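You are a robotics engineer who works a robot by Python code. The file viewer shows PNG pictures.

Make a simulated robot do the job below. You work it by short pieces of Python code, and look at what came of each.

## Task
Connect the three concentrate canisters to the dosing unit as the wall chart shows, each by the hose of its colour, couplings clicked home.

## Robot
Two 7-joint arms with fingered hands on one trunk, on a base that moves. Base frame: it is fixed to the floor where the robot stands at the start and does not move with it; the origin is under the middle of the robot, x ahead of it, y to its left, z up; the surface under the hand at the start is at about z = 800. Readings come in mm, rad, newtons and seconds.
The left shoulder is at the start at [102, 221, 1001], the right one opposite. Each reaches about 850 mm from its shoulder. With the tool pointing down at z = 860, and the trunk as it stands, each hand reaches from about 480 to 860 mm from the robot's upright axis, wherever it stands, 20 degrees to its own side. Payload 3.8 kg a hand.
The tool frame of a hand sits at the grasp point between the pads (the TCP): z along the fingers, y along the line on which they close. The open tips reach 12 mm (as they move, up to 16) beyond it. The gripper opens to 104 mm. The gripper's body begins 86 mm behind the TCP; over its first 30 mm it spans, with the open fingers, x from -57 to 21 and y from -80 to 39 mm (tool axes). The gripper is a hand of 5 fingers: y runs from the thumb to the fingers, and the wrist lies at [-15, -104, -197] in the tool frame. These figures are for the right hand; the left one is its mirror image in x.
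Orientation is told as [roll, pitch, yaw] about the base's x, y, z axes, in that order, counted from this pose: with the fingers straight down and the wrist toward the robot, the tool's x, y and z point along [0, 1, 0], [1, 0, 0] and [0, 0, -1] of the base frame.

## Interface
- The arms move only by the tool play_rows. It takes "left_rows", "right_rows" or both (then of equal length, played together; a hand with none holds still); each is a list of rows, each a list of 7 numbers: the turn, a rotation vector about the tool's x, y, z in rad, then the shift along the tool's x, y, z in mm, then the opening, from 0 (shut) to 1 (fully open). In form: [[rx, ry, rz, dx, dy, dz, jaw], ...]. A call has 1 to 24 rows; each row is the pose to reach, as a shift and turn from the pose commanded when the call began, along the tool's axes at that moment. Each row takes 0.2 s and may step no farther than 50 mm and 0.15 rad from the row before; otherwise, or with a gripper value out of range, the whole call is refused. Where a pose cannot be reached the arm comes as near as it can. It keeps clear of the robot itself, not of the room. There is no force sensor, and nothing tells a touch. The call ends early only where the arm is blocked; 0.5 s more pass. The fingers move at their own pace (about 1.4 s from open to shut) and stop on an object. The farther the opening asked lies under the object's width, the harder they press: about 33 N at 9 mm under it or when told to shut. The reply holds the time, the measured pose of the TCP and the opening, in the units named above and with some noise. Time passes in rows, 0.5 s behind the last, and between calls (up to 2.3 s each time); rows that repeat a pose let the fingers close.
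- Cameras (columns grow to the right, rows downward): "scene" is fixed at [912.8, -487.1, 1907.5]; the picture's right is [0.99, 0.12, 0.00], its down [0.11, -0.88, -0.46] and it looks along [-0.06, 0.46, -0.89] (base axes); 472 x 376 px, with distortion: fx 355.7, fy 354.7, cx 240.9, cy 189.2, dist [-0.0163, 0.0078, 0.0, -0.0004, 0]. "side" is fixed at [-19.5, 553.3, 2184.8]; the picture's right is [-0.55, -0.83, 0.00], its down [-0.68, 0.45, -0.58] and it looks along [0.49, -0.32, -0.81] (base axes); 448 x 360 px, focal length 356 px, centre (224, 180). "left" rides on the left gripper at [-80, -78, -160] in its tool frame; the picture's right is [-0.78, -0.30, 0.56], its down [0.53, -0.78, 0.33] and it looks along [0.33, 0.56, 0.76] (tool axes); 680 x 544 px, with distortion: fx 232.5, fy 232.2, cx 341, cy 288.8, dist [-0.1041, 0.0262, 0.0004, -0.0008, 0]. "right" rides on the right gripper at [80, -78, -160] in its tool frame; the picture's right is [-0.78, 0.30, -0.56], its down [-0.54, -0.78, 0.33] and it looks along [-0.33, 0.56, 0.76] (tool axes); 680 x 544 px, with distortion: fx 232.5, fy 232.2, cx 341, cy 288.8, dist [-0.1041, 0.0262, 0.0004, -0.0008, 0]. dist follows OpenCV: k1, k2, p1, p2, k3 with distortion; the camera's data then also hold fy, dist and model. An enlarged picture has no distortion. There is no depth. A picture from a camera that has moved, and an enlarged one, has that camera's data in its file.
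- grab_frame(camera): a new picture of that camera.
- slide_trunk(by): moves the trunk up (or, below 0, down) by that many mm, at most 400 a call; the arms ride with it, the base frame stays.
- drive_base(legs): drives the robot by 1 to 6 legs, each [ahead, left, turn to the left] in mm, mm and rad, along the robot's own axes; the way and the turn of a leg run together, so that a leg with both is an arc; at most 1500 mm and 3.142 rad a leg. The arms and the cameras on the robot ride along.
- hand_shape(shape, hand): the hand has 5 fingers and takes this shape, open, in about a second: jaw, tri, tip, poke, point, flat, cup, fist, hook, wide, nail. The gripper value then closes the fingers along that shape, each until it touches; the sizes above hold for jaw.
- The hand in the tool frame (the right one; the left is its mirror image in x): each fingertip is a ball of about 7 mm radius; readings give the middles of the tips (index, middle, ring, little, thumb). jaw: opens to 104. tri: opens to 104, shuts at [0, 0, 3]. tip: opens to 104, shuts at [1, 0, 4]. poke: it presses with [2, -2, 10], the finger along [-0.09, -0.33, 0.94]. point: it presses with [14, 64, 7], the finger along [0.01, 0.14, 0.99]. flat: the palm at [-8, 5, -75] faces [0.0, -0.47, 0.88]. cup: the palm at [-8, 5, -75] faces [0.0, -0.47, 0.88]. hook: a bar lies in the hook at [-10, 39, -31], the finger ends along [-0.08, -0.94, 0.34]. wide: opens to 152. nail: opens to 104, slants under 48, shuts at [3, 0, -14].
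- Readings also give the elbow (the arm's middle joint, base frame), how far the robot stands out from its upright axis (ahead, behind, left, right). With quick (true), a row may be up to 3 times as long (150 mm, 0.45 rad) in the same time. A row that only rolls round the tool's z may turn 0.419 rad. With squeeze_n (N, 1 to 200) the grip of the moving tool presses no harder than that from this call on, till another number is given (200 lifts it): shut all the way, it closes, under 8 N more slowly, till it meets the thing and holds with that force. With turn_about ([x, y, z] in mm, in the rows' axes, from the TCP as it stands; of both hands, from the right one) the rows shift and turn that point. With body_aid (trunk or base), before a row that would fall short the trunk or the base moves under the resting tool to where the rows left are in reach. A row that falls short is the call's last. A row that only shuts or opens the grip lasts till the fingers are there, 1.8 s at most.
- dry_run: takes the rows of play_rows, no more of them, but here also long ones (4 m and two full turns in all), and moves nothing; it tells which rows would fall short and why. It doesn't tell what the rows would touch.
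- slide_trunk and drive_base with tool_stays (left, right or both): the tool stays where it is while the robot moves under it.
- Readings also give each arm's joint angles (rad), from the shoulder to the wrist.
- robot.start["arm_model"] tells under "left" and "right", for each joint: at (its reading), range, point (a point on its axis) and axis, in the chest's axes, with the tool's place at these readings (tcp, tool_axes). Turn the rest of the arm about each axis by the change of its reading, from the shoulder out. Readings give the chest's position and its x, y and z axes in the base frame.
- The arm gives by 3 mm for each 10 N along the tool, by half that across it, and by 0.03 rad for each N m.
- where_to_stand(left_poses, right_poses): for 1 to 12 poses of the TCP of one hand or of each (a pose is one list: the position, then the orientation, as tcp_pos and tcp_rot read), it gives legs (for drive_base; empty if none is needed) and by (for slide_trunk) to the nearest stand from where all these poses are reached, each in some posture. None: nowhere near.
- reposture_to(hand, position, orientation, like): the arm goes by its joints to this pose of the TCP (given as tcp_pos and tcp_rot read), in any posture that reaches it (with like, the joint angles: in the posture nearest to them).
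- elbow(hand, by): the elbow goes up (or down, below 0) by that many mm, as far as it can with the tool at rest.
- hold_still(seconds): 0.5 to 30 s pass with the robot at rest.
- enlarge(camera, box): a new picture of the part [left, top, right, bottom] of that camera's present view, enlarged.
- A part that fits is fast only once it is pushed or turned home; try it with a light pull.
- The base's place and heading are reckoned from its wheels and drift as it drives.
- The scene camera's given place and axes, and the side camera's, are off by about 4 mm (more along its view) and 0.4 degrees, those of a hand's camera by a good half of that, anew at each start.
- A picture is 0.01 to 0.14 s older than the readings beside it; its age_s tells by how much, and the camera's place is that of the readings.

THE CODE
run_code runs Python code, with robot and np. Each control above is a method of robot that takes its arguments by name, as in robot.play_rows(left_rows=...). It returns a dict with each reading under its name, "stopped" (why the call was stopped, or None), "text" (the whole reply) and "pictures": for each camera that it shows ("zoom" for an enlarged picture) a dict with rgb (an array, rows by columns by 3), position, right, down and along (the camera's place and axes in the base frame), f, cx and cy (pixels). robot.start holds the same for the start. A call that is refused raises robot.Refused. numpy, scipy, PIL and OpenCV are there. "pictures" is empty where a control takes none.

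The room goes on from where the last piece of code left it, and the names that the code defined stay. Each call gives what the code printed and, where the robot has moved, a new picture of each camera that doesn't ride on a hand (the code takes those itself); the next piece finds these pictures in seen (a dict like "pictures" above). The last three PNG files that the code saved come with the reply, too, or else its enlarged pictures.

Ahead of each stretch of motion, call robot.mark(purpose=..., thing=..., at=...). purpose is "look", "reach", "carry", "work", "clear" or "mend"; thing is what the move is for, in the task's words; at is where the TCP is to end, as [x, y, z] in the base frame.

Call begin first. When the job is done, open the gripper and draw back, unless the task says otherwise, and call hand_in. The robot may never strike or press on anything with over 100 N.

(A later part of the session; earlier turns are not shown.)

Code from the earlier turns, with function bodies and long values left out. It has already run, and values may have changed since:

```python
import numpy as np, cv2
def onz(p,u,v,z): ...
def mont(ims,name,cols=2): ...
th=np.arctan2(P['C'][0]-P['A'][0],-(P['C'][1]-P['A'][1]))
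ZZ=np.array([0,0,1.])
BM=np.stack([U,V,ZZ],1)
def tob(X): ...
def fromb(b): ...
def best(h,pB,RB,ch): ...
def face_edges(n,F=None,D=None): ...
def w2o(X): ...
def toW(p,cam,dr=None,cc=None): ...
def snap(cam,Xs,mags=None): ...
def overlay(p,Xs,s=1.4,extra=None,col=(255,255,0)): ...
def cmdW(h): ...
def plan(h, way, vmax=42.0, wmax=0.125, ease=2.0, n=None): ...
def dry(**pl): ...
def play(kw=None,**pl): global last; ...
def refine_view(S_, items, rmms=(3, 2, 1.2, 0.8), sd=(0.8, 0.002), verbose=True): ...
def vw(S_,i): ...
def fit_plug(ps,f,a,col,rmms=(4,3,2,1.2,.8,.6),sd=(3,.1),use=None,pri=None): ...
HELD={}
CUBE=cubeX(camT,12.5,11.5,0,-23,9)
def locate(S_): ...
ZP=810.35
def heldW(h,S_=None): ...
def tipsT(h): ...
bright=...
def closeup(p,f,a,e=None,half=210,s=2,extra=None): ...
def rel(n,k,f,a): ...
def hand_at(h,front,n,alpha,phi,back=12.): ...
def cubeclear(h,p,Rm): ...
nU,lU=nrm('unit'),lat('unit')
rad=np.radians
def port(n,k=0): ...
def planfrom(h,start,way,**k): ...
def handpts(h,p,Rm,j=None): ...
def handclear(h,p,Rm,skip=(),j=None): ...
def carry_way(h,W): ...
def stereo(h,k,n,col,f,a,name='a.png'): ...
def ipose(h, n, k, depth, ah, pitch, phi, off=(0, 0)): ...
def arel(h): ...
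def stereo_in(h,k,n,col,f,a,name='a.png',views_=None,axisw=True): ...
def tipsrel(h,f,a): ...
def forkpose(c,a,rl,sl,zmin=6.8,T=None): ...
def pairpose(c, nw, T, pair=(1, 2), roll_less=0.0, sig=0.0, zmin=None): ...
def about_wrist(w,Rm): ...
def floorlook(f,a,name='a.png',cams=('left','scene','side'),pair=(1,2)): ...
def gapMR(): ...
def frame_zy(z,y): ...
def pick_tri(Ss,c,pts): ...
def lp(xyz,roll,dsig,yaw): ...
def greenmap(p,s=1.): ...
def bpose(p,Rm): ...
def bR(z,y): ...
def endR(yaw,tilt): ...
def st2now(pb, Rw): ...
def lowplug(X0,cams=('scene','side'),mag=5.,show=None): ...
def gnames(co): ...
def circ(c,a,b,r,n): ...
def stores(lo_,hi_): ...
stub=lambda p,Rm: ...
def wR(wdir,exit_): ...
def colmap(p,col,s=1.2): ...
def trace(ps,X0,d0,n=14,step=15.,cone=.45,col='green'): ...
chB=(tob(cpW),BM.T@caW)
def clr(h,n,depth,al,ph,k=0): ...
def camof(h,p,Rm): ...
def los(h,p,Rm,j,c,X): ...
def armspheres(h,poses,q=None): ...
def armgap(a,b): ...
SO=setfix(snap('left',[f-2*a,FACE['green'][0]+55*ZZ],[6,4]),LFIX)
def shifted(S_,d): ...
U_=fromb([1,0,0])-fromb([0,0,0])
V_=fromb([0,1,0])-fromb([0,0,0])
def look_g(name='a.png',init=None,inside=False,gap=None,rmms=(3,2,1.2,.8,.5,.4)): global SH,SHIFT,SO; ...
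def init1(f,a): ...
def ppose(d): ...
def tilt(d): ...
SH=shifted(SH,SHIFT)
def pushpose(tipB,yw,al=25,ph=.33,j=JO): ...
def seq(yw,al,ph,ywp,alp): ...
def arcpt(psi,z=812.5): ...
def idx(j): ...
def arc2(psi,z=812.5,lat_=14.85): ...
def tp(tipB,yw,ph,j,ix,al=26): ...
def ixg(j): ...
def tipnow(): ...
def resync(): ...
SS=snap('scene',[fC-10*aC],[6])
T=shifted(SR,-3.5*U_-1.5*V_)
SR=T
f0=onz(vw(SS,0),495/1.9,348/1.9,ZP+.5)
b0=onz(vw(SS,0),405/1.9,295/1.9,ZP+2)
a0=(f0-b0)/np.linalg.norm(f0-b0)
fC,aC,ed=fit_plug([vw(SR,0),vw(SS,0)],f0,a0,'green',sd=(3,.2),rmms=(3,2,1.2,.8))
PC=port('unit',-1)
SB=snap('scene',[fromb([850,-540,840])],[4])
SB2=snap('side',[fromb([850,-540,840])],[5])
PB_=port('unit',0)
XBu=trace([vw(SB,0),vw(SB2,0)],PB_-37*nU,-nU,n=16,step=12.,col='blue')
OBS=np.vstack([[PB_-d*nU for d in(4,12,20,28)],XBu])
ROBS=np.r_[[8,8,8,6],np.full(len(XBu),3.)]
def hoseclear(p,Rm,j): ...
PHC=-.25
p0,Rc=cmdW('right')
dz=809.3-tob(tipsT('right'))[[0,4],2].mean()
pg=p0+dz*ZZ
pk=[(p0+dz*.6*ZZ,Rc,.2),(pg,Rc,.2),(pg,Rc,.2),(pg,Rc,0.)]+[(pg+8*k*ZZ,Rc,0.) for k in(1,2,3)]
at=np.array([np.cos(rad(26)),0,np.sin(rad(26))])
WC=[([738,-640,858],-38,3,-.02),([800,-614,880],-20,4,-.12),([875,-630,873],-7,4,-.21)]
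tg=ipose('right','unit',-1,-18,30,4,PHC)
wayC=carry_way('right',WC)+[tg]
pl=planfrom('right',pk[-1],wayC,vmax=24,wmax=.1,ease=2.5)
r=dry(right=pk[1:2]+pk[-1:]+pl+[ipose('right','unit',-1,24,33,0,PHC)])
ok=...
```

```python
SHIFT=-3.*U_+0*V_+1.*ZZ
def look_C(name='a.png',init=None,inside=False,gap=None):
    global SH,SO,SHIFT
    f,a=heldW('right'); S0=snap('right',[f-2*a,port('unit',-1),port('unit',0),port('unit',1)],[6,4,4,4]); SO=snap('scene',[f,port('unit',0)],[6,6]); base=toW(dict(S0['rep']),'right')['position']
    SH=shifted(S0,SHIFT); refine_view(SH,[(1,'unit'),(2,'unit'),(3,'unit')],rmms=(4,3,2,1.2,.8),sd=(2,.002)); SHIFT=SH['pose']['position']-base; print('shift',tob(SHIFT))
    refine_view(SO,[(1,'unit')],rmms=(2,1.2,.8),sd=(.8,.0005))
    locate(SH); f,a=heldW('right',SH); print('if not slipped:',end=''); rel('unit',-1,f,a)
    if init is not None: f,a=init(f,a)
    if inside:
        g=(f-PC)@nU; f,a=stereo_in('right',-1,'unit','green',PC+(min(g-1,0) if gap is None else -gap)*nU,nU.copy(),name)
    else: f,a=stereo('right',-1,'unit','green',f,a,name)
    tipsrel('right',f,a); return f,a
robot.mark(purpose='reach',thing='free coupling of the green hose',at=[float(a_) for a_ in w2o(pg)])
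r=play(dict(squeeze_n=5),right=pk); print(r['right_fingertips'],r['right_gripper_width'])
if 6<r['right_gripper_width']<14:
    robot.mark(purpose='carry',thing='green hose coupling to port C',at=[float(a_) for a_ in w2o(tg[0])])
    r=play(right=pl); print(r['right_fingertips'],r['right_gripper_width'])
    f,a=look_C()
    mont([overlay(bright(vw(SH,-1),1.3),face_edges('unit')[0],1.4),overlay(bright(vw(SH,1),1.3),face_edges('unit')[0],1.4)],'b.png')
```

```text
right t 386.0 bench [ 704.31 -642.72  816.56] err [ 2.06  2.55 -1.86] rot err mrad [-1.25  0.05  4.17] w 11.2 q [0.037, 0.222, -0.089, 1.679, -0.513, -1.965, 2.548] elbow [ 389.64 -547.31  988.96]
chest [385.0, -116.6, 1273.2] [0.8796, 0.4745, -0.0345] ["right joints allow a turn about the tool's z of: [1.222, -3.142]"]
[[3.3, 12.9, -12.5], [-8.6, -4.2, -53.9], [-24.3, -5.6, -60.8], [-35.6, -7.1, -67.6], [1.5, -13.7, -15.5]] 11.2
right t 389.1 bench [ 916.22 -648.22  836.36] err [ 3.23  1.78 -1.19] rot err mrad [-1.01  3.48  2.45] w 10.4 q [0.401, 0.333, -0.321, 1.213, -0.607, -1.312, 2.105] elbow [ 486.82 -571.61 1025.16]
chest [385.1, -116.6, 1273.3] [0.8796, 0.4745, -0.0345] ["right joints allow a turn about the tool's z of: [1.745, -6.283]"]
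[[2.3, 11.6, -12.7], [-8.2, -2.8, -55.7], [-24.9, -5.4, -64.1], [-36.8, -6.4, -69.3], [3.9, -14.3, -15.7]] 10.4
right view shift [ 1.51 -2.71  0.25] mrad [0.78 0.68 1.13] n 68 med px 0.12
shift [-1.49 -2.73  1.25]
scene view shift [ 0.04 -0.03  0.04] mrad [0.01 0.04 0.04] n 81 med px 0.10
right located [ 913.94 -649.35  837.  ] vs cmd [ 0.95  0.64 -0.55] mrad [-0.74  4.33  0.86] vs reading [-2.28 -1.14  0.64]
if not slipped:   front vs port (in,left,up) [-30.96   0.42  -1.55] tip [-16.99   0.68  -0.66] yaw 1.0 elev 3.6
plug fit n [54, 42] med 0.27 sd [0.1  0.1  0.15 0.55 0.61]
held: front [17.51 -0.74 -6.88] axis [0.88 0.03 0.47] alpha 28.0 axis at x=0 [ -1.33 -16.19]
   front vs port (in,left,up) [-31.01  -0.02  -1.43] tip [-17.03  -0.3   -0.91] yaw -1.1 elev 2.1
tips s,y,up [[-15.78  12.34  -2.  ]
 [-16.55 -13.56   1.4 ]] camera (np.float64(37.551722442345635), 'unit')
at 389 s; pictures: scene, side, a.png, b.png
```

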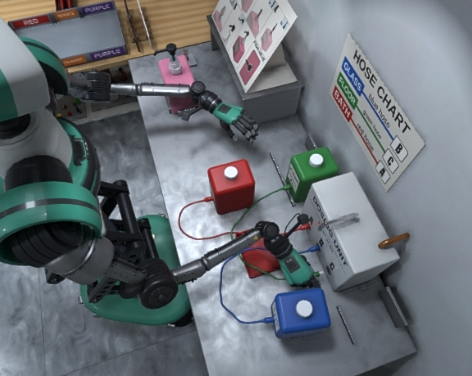

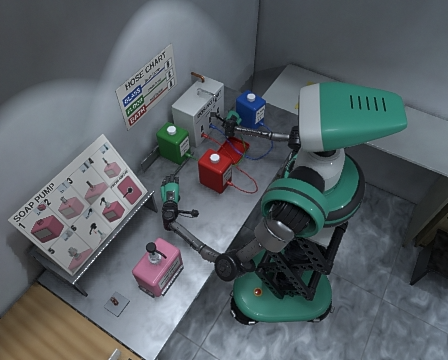

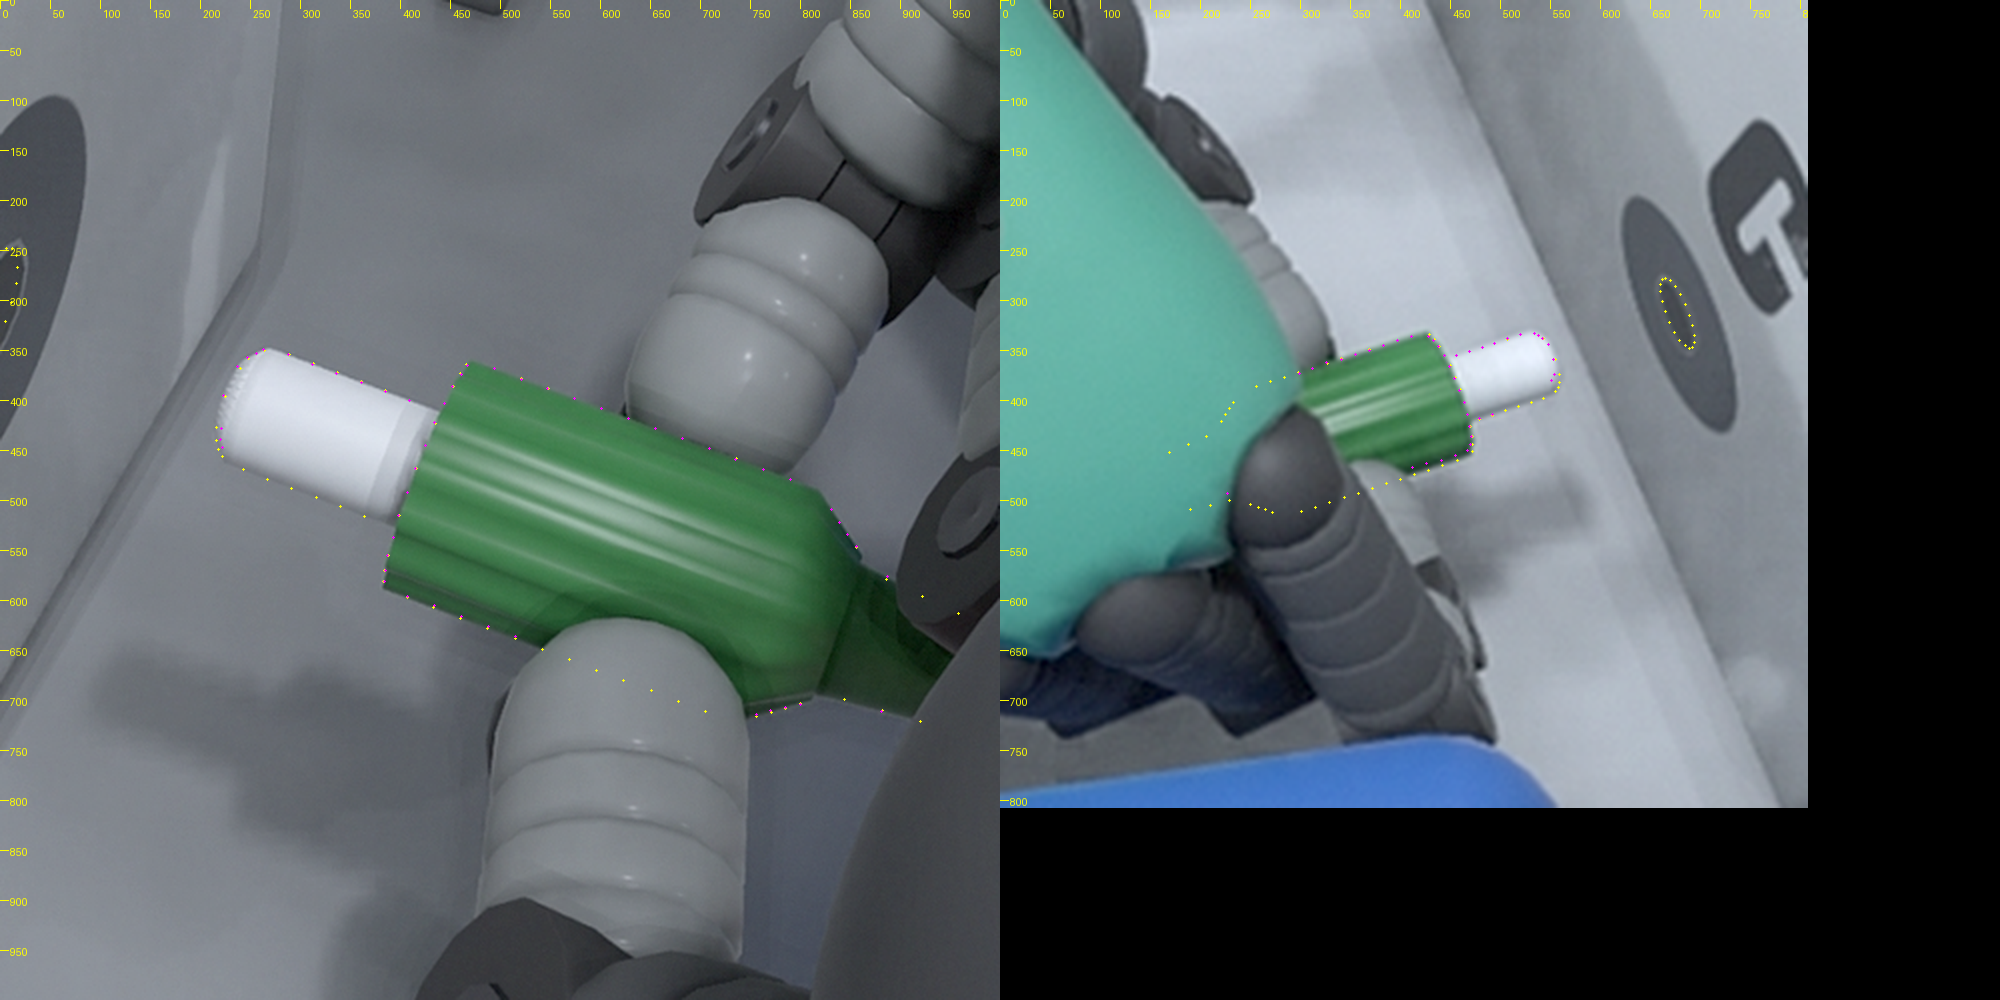

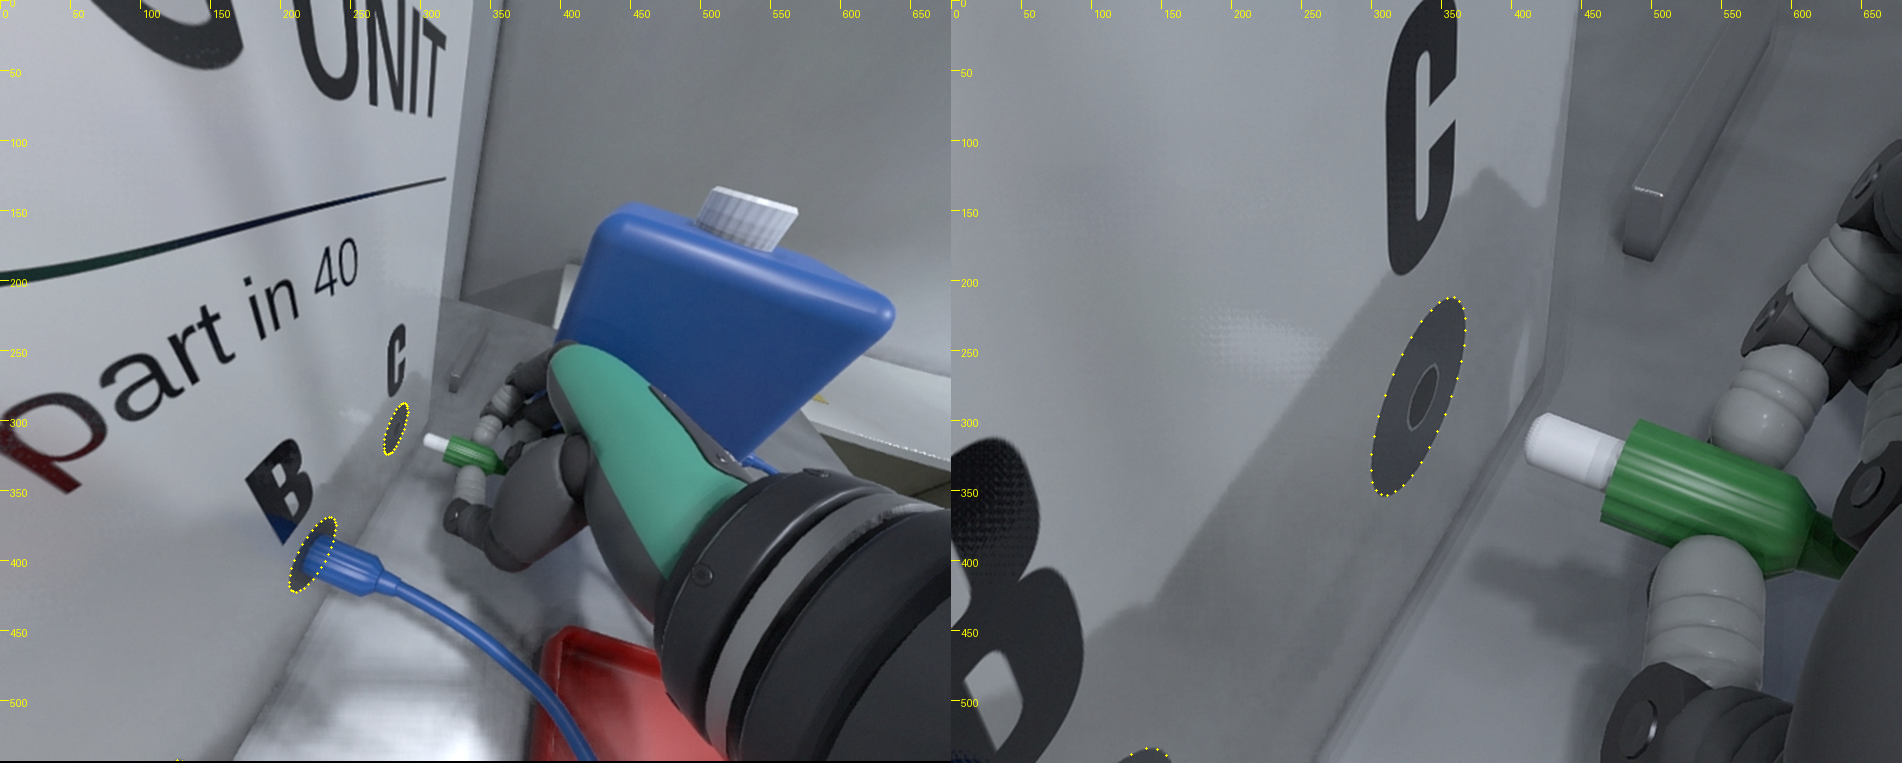

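```python
ah=31.; tg=ipose('right','unit',-1,-3.5,ah,ah-arel('right'),PHC); pl=plan('right',[tg],vmax=10,wmax=.06,ease=1.2)
r=play(right=pl); print(r['right_fingertips'],r['right_gripper_width'])
f,a=look_C()
```

```text
right t 389.9 bench [ 927.97 -647.52  835.16] err [ 0.15  2.36 -2.4 ] rot err mrad [ 4.5  -1.39  0.96] w 10.4 q [0.424, 0.335, -0.323, 1.171, -0.604, -1.257, 2.107] elbow [ 492.18 -568.77 1023.26]
chest [385.1, -116.5, 1273.2] [0.8796, 0.4745, -0.0346] ["right joints allow a turn about the tool's z of: [1.745, -6.283]"]
[[2.3, 11.6, -12.7], [-8.2, -2.8, -55.7], [-24.9, -5.4, -64.1], [-36.8, -6.4, -69.3], [3.9, -14.3, -15.7]] 10.4
right view shift [-0.76  0.31 -0.64] mrad [0.25 0.4  1.06] n 61 med px 0.14
shift [-2.24 -2.43  0.61]
scene view shift [ 0.05 -0.03  0.03] mrad [0.01 0.04 0.01] n 77 med px 0.12
right located [ 925.98 -650.64  835.93] vs cmd [-1.83 -0.75 -1.63] mrad [ 3.6   2.71 -1.03] vs reading [-1.98 -3.11  0.77]
if not slipped:   front vs port (in,left,up) [-19.27  -1.    -2.35] tip [-5.29 -0.83 -1.68] yaw 0.7 elev 2.8
plug fit n [56, 43] med 0.31 sd [0.1  0.11 0.16 0.52 0.58]
held: front [17.5  -0.72 -6.8 ] axis [0.88 0.03 0.47] alpha 28.0 axis at x=0 [ -1.29 -16.13]
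   front vs port (in,left,up) [-19.23  -1.03  -2.42] tip [-5.25 -0.86 -1.76] yaw 0.7 elev 2.7
tips s,y,up [[-15.83  12.32  -1.94]
 [-16.58 -13.58   1.46]] camera (np.float64(30.92626867506044), 'unit')
at 390 s; pictures: scene, side, a.png
```

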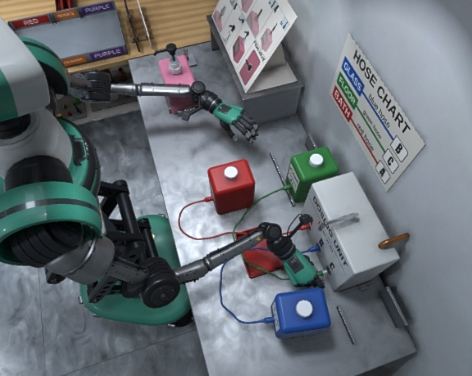

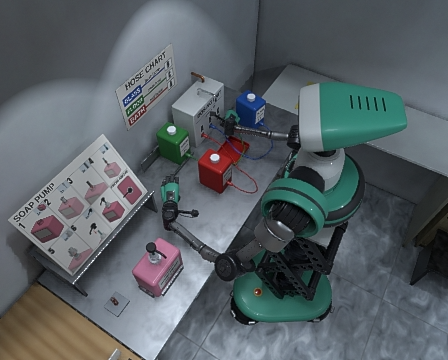

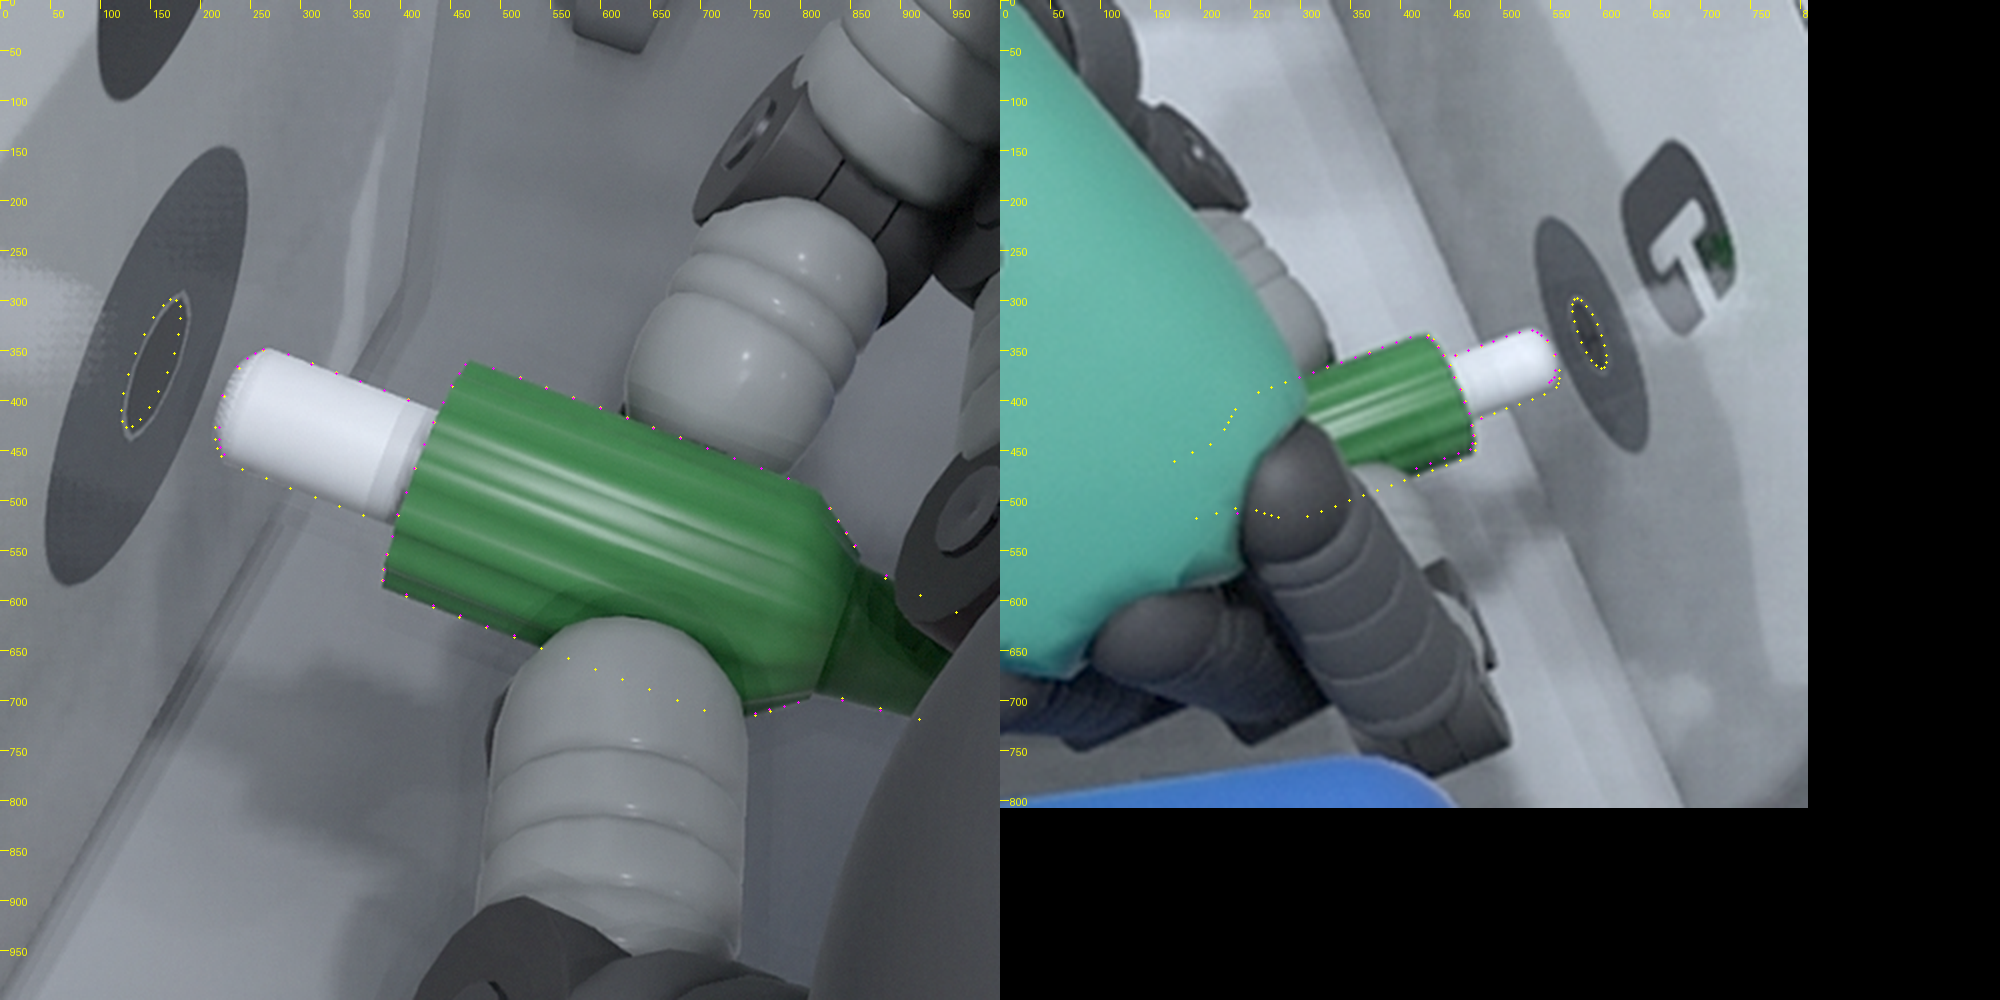

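```python
ah=31.; pi0=ah-arel('right')
robot.mark(purpose='work',thing='green hose coupling into port C',at=[float(a_) for a_ in w2o(ipose('right','unit',-1,14,32,0,PHC)[0])])
r=play(right=[ipose('right','unit',-1,d,ah,pi0,PHC) for d in(-3.5,-2.,-2.)])
f,a=look_C('b.png'); e=f+14*a-PC; e=np.array([e@nU,e@lU,e[2]]); print(e)
if np.hypot(e[1],e[2])<1.3:
    pi0=ah-arel('right')
    r=play(right=[ipose('right','unit',-1,d,h_,pi_,PHC) for d,h_,pi_ in((max(e[0],-1.5),31,pi0),(.8,31,pi0),(3,31.3,pi0*.7),(4.8,31.7,pi0*.3),(6,32,0))]); print(r['right_fingertips'])
    f,a=look_C(inside=True)
```

```text
right t 390.6 bench [ 932.23 -646.61  838.16] err [2.96 3.22 0.53] rot err mrad [-8.46 -5.44 -0.18] w 10.4 q [0.436, 0.33, -0.33, 1.159, -0.618, -1.258, 2.114] elbow [ 494.2  -567.72 1026.56]
chest [385.1, -116.4, 1273.2] [0.8796, 0.4744, -0.0346] ["right joints allow a turn about the tool's z of: [1.745, -6.283]"]
right view shift [ 1.21 -1.38 -1.42] mrad [-0.44  1.37  1.46] n 61 med px 0.11
shift [-1.01 -3.83 -0.81]
scene view shift [ 0.05 -0.03  0.04] mrad [0.01 0.03 0.02] n 77 med px 0.10
right located [ 929.57 -648.87  838.62] vs cmd [0.3  0.96 0.99] mrad [-7.93 -5.63 -0.03] vs reading [-2.66 -2.26  0.46]
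if not slipped:   front vs port (in,left,up) [-15.76   0.89   0.32] tip [-1.78  1.08  1.09] yaw 0.8 elev 3.2
plug fit n [54, 45] med 0.26 sd [0.1  0.11 0.16 0.46 0.55]
held: front [17.56 -0.77 -6.88] axis [0.88 0.03 0.47] alpha 28.0 axis at x=0 [ -1.32 -16.21]
   front vs port (in,left,up) [-15.75   0.97   0.4 ] tip [-1.78  1.18  1.18] yaw 0.9 elev 3.2
tips s,y,up [[-15.86  12.37  -2.02]
 [-16.56 -13.53   1.38]] camera (np.float64(28.72165452415834), 'unit')
[-1.78  1.18  1.18]
at 391 s; pictures: scene, side, b.png
```

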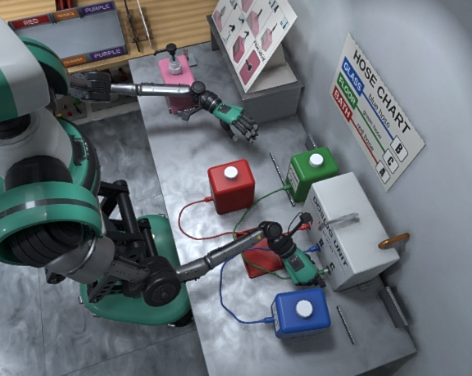

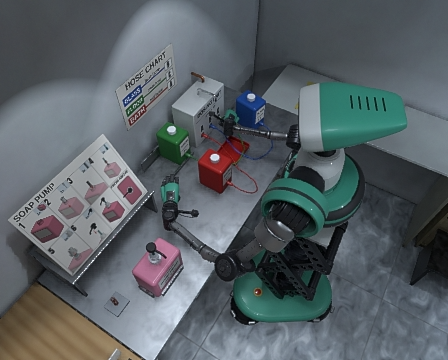

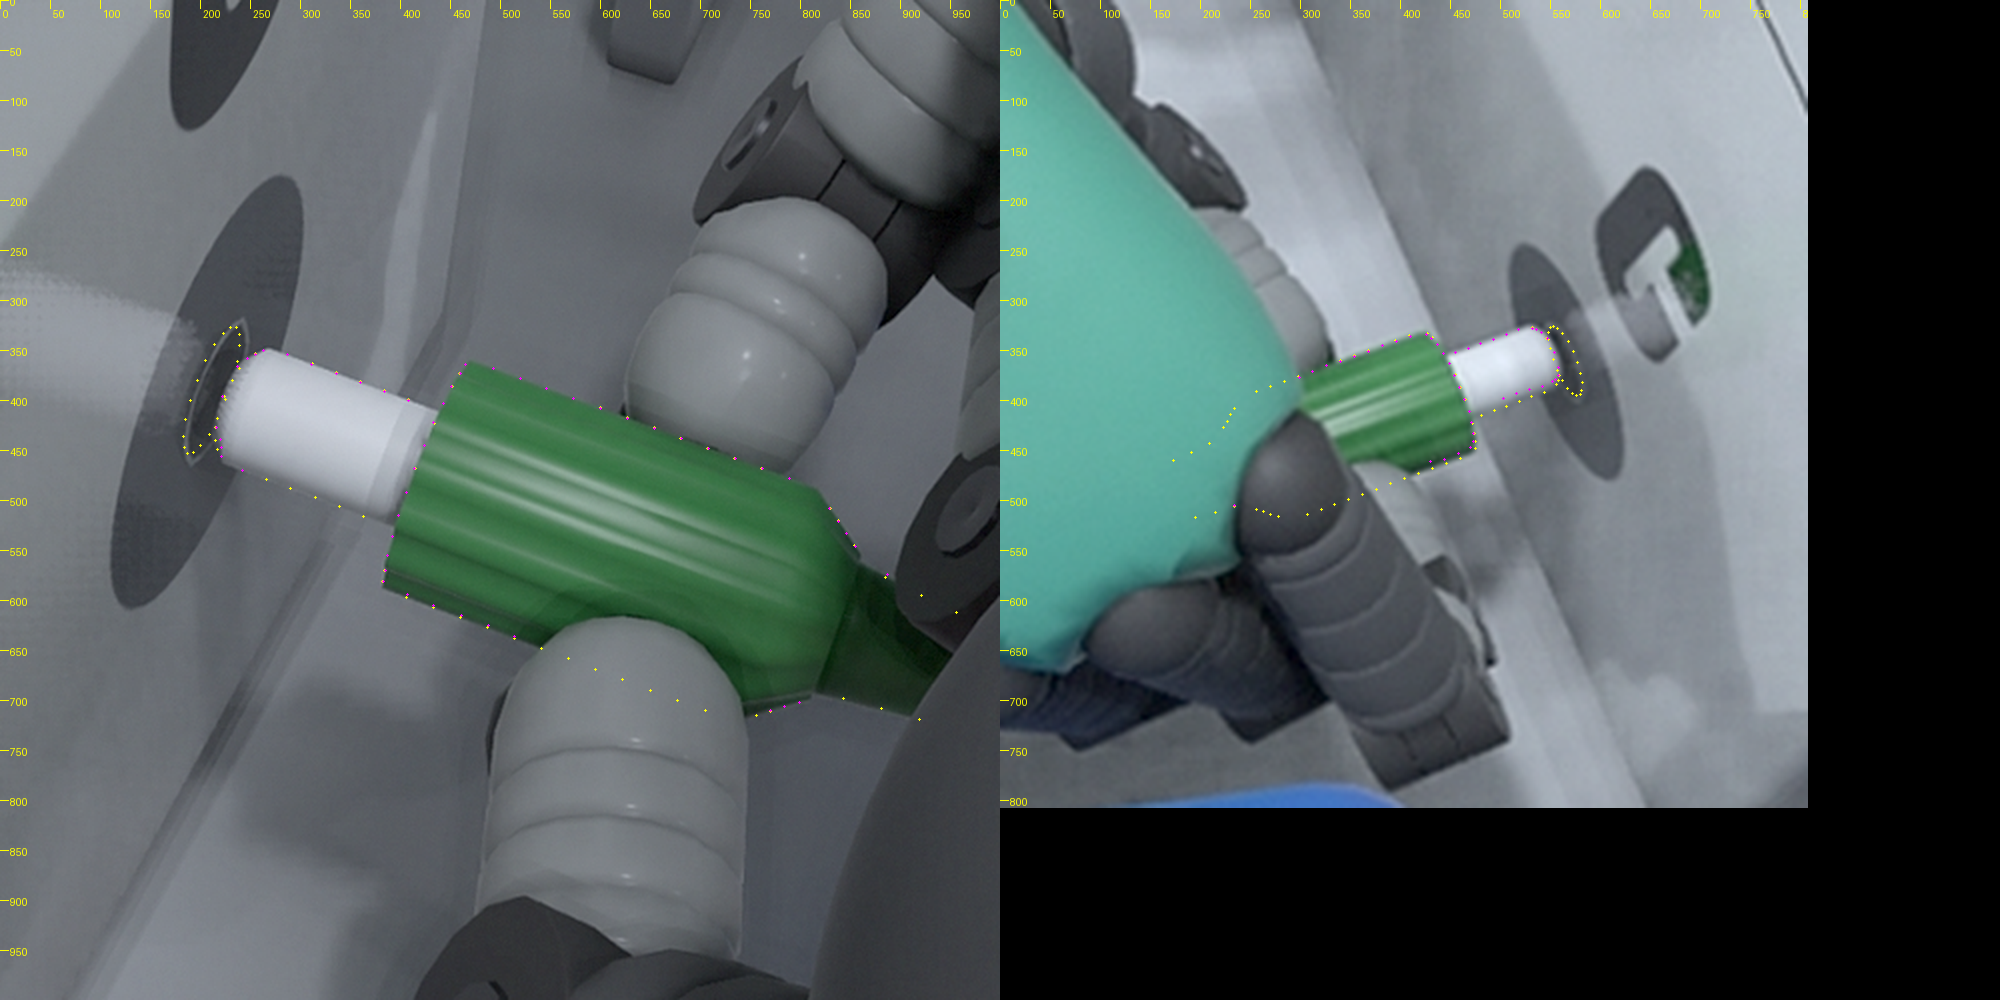

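```python
pi0=31-arel('right'); off=(.25,.1)
r=play(right=[ipose('right','unit',-1,d,h_,pi_,PHC,off) for d,h_,pi_ in((-1.6,31,pi0),(-.6,31,pi0),(1.2,31,pi0),(3.2,31.3,pi0*.7),(4.8,31.7,pi0*.3),(6,32,0))]); print(r['right_fingertips'])
f,a=look_C(inside=True)
```

```text
right t 392.1 bench [ 938.9  -646.68  838.46] err [ 1.43  2.51 -0.82] rot err mrad [5.83 2.61 2.42] w 10.4 q [0.456, 0.325, -0.325, 1.131, -0.609, -1.232, 2.115] elbow [ 498.44 -565.15 1030.16]
chest [384.6, -117.0, 1273.2] [0.8797, 0.4743, -0.034] ["right joints allow a turn about the tool's z of: [1.571, -6.283]"]
[[2.3, 11.6, -12.7], [-8.2, -2.8, -55.7], [-24.9, -5.4, -64.1], [-36.8, -6.4, -69.3], [2.2, -13.6, -15.5]]
right view shift [-1.31  1.03  1.52] mrad [-0.08  0.98  0.74] n 59 med px 0.11
shift [-2.29 -2.81  0.71]
scene view shift [ 0.05 -0.03  0.02] mrad [0.   0.04 0.02] n 76 med px 0.10
right located [ 936.17 -649.51  838.85] vs cmd [-1.3  -0.31 -0.43] mrad [5.23 5.14 2.24] vs reading [-2.73 -2.82  0.39]
if not slipped:   front vs port (in,left,up) [-9.27  0.17  0.77] tip [4.7  0.44 1.65] yaw 1.1 elev 3.6
plug fit n [44, 32] med 0.25 sd [0.12 0.13 0.18 0.69 0.82]
held: front [16.21 -0.7  -6.43] axis [0.86 0.02 0.51] alpha 30.5 axis at x=0 [ -1.11 -15.98]
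   front vs port (in,left,up) [-10.18  -0.19  -0.26] tip [3.81 0.01 0.  ] yaw 0.8 elev 1.1
tips s,y,up [[-14.89  12.3   -1.66]
 [-16.95 -12.9    0.7 ]] camera (np.float64(23.756770323325554), 'unit')
at 392 s; pictures: scene, side, a.png
```

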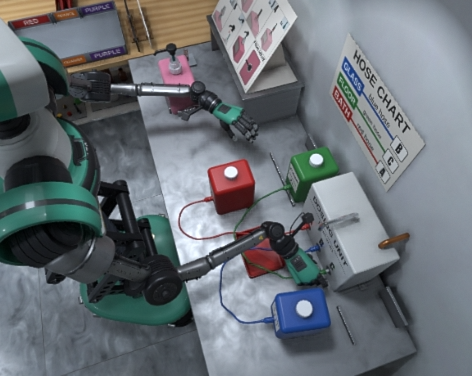

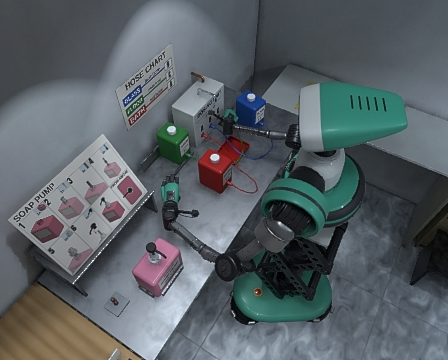

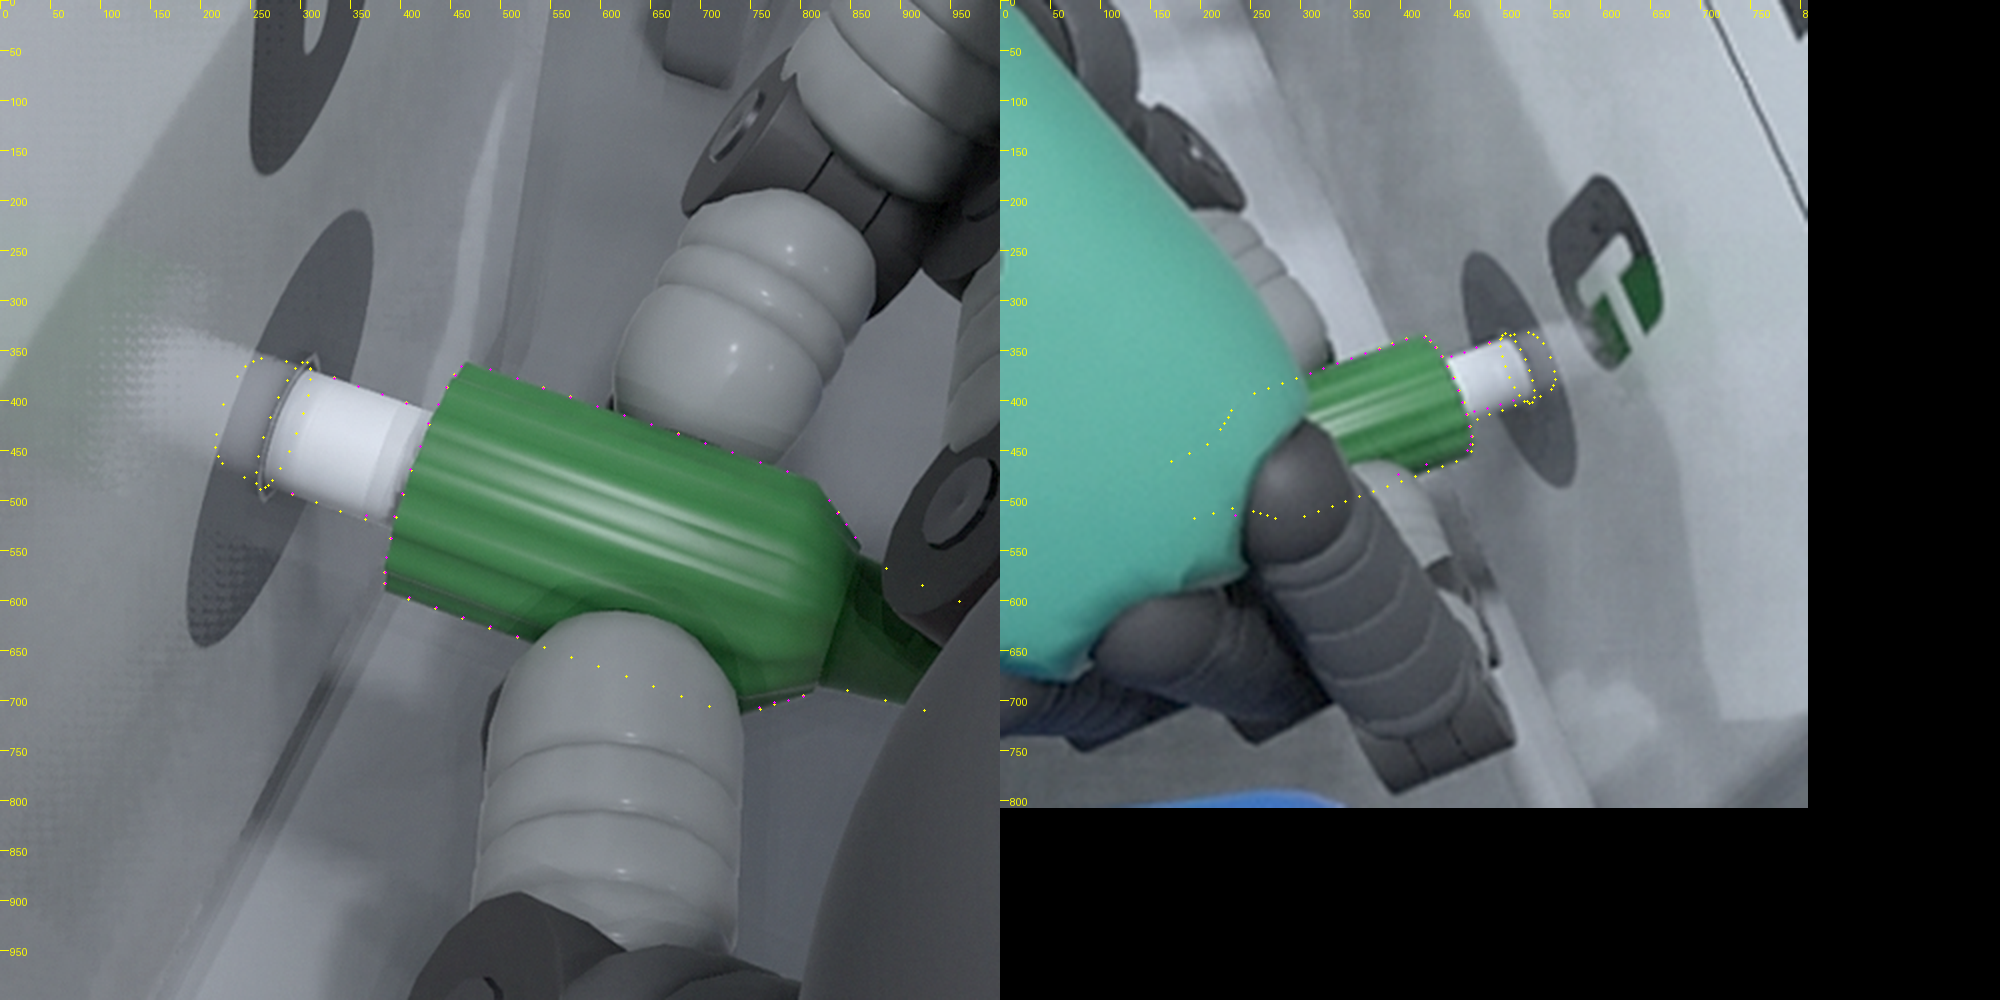

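```python
p0,Rc=cmdW('right'); yW=Rc[:,1]; upC=np.cross(nU,yW); upC*=np.sign(upC[2])
r=play(dict(squeeze_n=22),right=[(p0+d*nU+du*upC,Rc,0.) for d,du in((0.3,0),(2.5,.1),(5.5,.2),(8.5,.2),(11,.2),(13,.2))]); print(r['right_fingertips'])
f,a=look_C(inside=True)
```

```text
right t 393.8 bench [ 946.45 -647.71  839.56] err [-2.72  1.74  0.52] rot err mrad [-0.46 -0.63 -2.32] w 9.0 q [0.499, 0.311, -0.33, 1.065, -0.618, -1.211, 2.122] elbow [ 507.63 -558.01 1033.96]
chest [382.1, -117.1, 1273.3] [0.8798, 0.4742, -0.0324] ["right joints allow a turn about the tool's z of: [1.222, -3.665]"]
[[3.8, 10.9, -13.0], [-8.7, -3.5, -58.9], [-24.6, -4.1, -65.2], [-37.2, -5.7, -69.6], [0.1, -12.9, -16.3]]
right view shift [ 0.16  1.36 -0.68] mrad [-0.64  0.99  1.48] n 58 med px 0.10
shift [-2.11 -1.47  0.03]
scene view shift [ 0.02 -0.03  0.14] mrad [0.03 0.04 0.06] n 78 med px 0.12
right located [ 944.55 -650.42  839.23] vs cmd [-4.62 -0.98  0.19] mrad [-1.22 -0.96 -2.19] vs reading [-1.9  -2.71 -0.33]
if not slipped:   front vs port (in,left,up) [-1.81 -1.12  0.13] tip [12.19 -0.95  0.41] yaw 0.7 elev 1.1
plug fit n [36, 22] med 0.25 sd [0.13 0.2  0.26 0.88 0.96]
held: front [13.5  -1.09 -7.92] axis [ 0.86 -0.03  0.51] alpha 30.9 axis at x=0 [ -0.56 -16.01]
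   front vs port (in,left,up) [-4.9  -0.86 -0.1 ] tip [ 9.07  0.03 -0.12] yaw 3.7 elev -0.1
tips s,y,up [[-11.33  11.99  -0.63]
 [-15.4  -11.81   0.3 ]] camera (np.float64(15.279466012879539), 'unit')
at 394 s; pictures: scene, side, a.png
```

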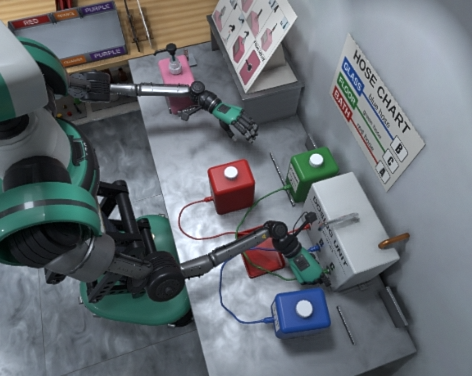

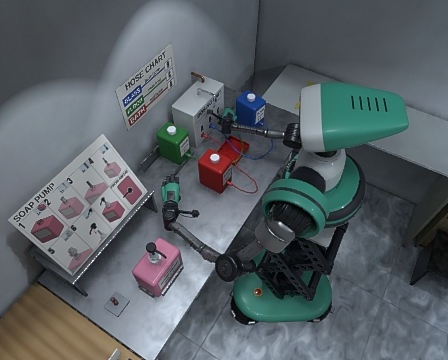

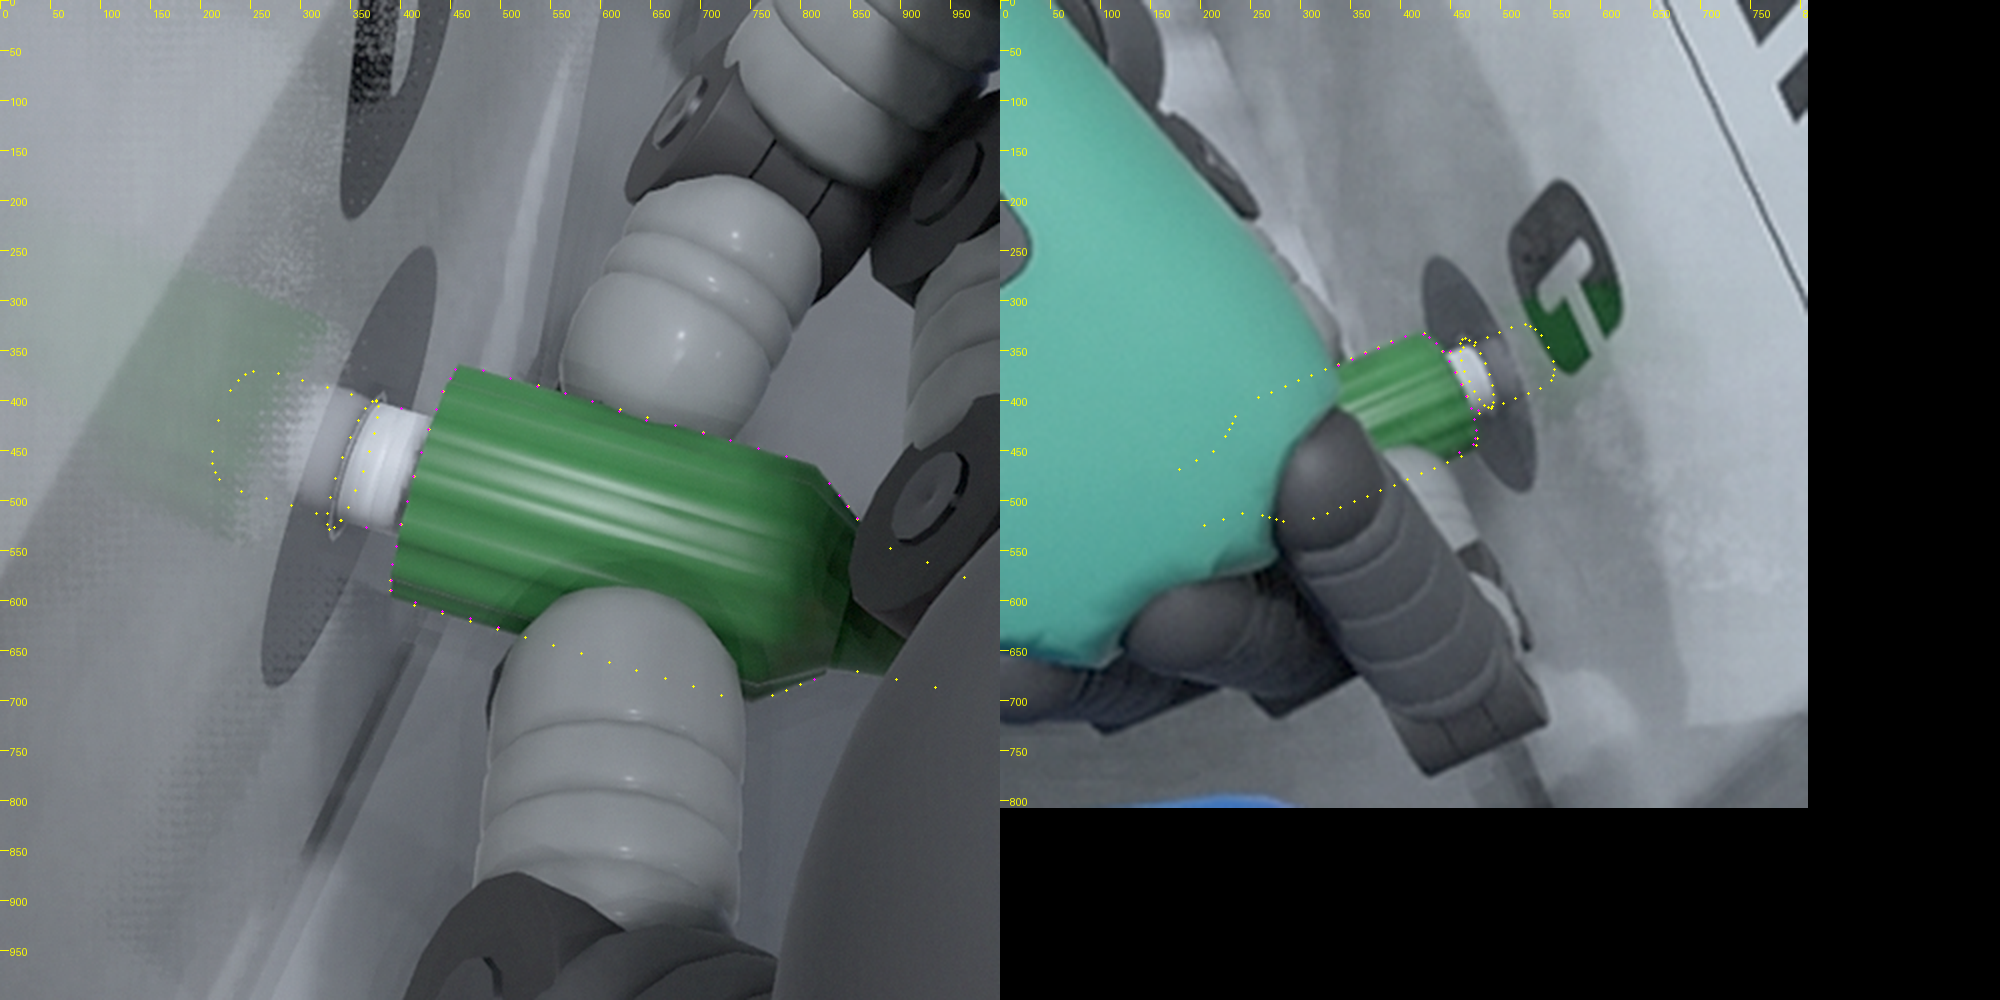

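```python
p0,Rc=cmdW('right')
r=play(dict(squeeze_n=32),right=[(p0+d*nU+dl*lU,Rc,0.) for d,dl in((0.5,1.1),(3.5,1.5),(7,1.6),(10,1.6))]); print(r['right_fingertips'])
f,a=look_C(inside=True,gap=.5)
```

```text
right t 395.0 bench [ 952.78 -646.86  838.96] err [-1.77  1.96 -0.27] rot err mrad [ 0.75  0.33 -6.13] w 9.3 q [0.534, 0.293, -0.335, 1.009, -0.627, -1.203, 2.133] elbow [ 517.12 -551.9  1038.76]
chest [379.8, -116.7, 1274.2] [0.8799, 0.474, -0.0313] ["right joints allow a turn about the tool's z of: [0.873, -3.316]"]
[[2.2, 12.2, -13.1], [-8.3, -2.2, -59.2], [-25.2, -3.8, -66.4], [-37.2, -5.7, -69.6], [0.2, -12.0, -17.6]]
right view shift [-0.44 -1.34  0.02] mrad [-0.11  0.84  0.62] n 52 med px 0.09
shift [-2.54 -2.82  0.05]
scene view shift [ 0.04 -0.05  0.  ] mrad [0.   0.06 0.06] n 76 med px 0.10
right located [ 950.53 -648.99  839.01] vs cmd [-4.02 -0.17 -0.22] mrad [-0.6   0.42 -6.02] vs reading [-2.25 -2.13  0.05]
if not slipped:   front vs port (in,left,up) [ 1.11  0.53 -0.33] tip [15.09  1.34 -0.35] yaw 3.3 elev -0.1
plug fit n [20, 7] med 0.20 sd [0.26 0.27 0.36 2.75 3.2 ]
held: front [12.52 -0.3  -8.75] axis [ 0.86 -0.01  0.51] alpha 30.6 axis at x=0 [ -0.23 -16.14]
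   front vs port (in,left,up) [-0.14 -0.22  0.05] tip [13.85  0.23  0.22] yaw 1.8 elev 0.7
tips s,y,up [[-11.16  12.5   -1.5 ]
 [-15.05 -11.7    1.36]] camera (np.float64(8.540855693384628), 'unit')
at 395 s; pictures: scene, side, a.png
```

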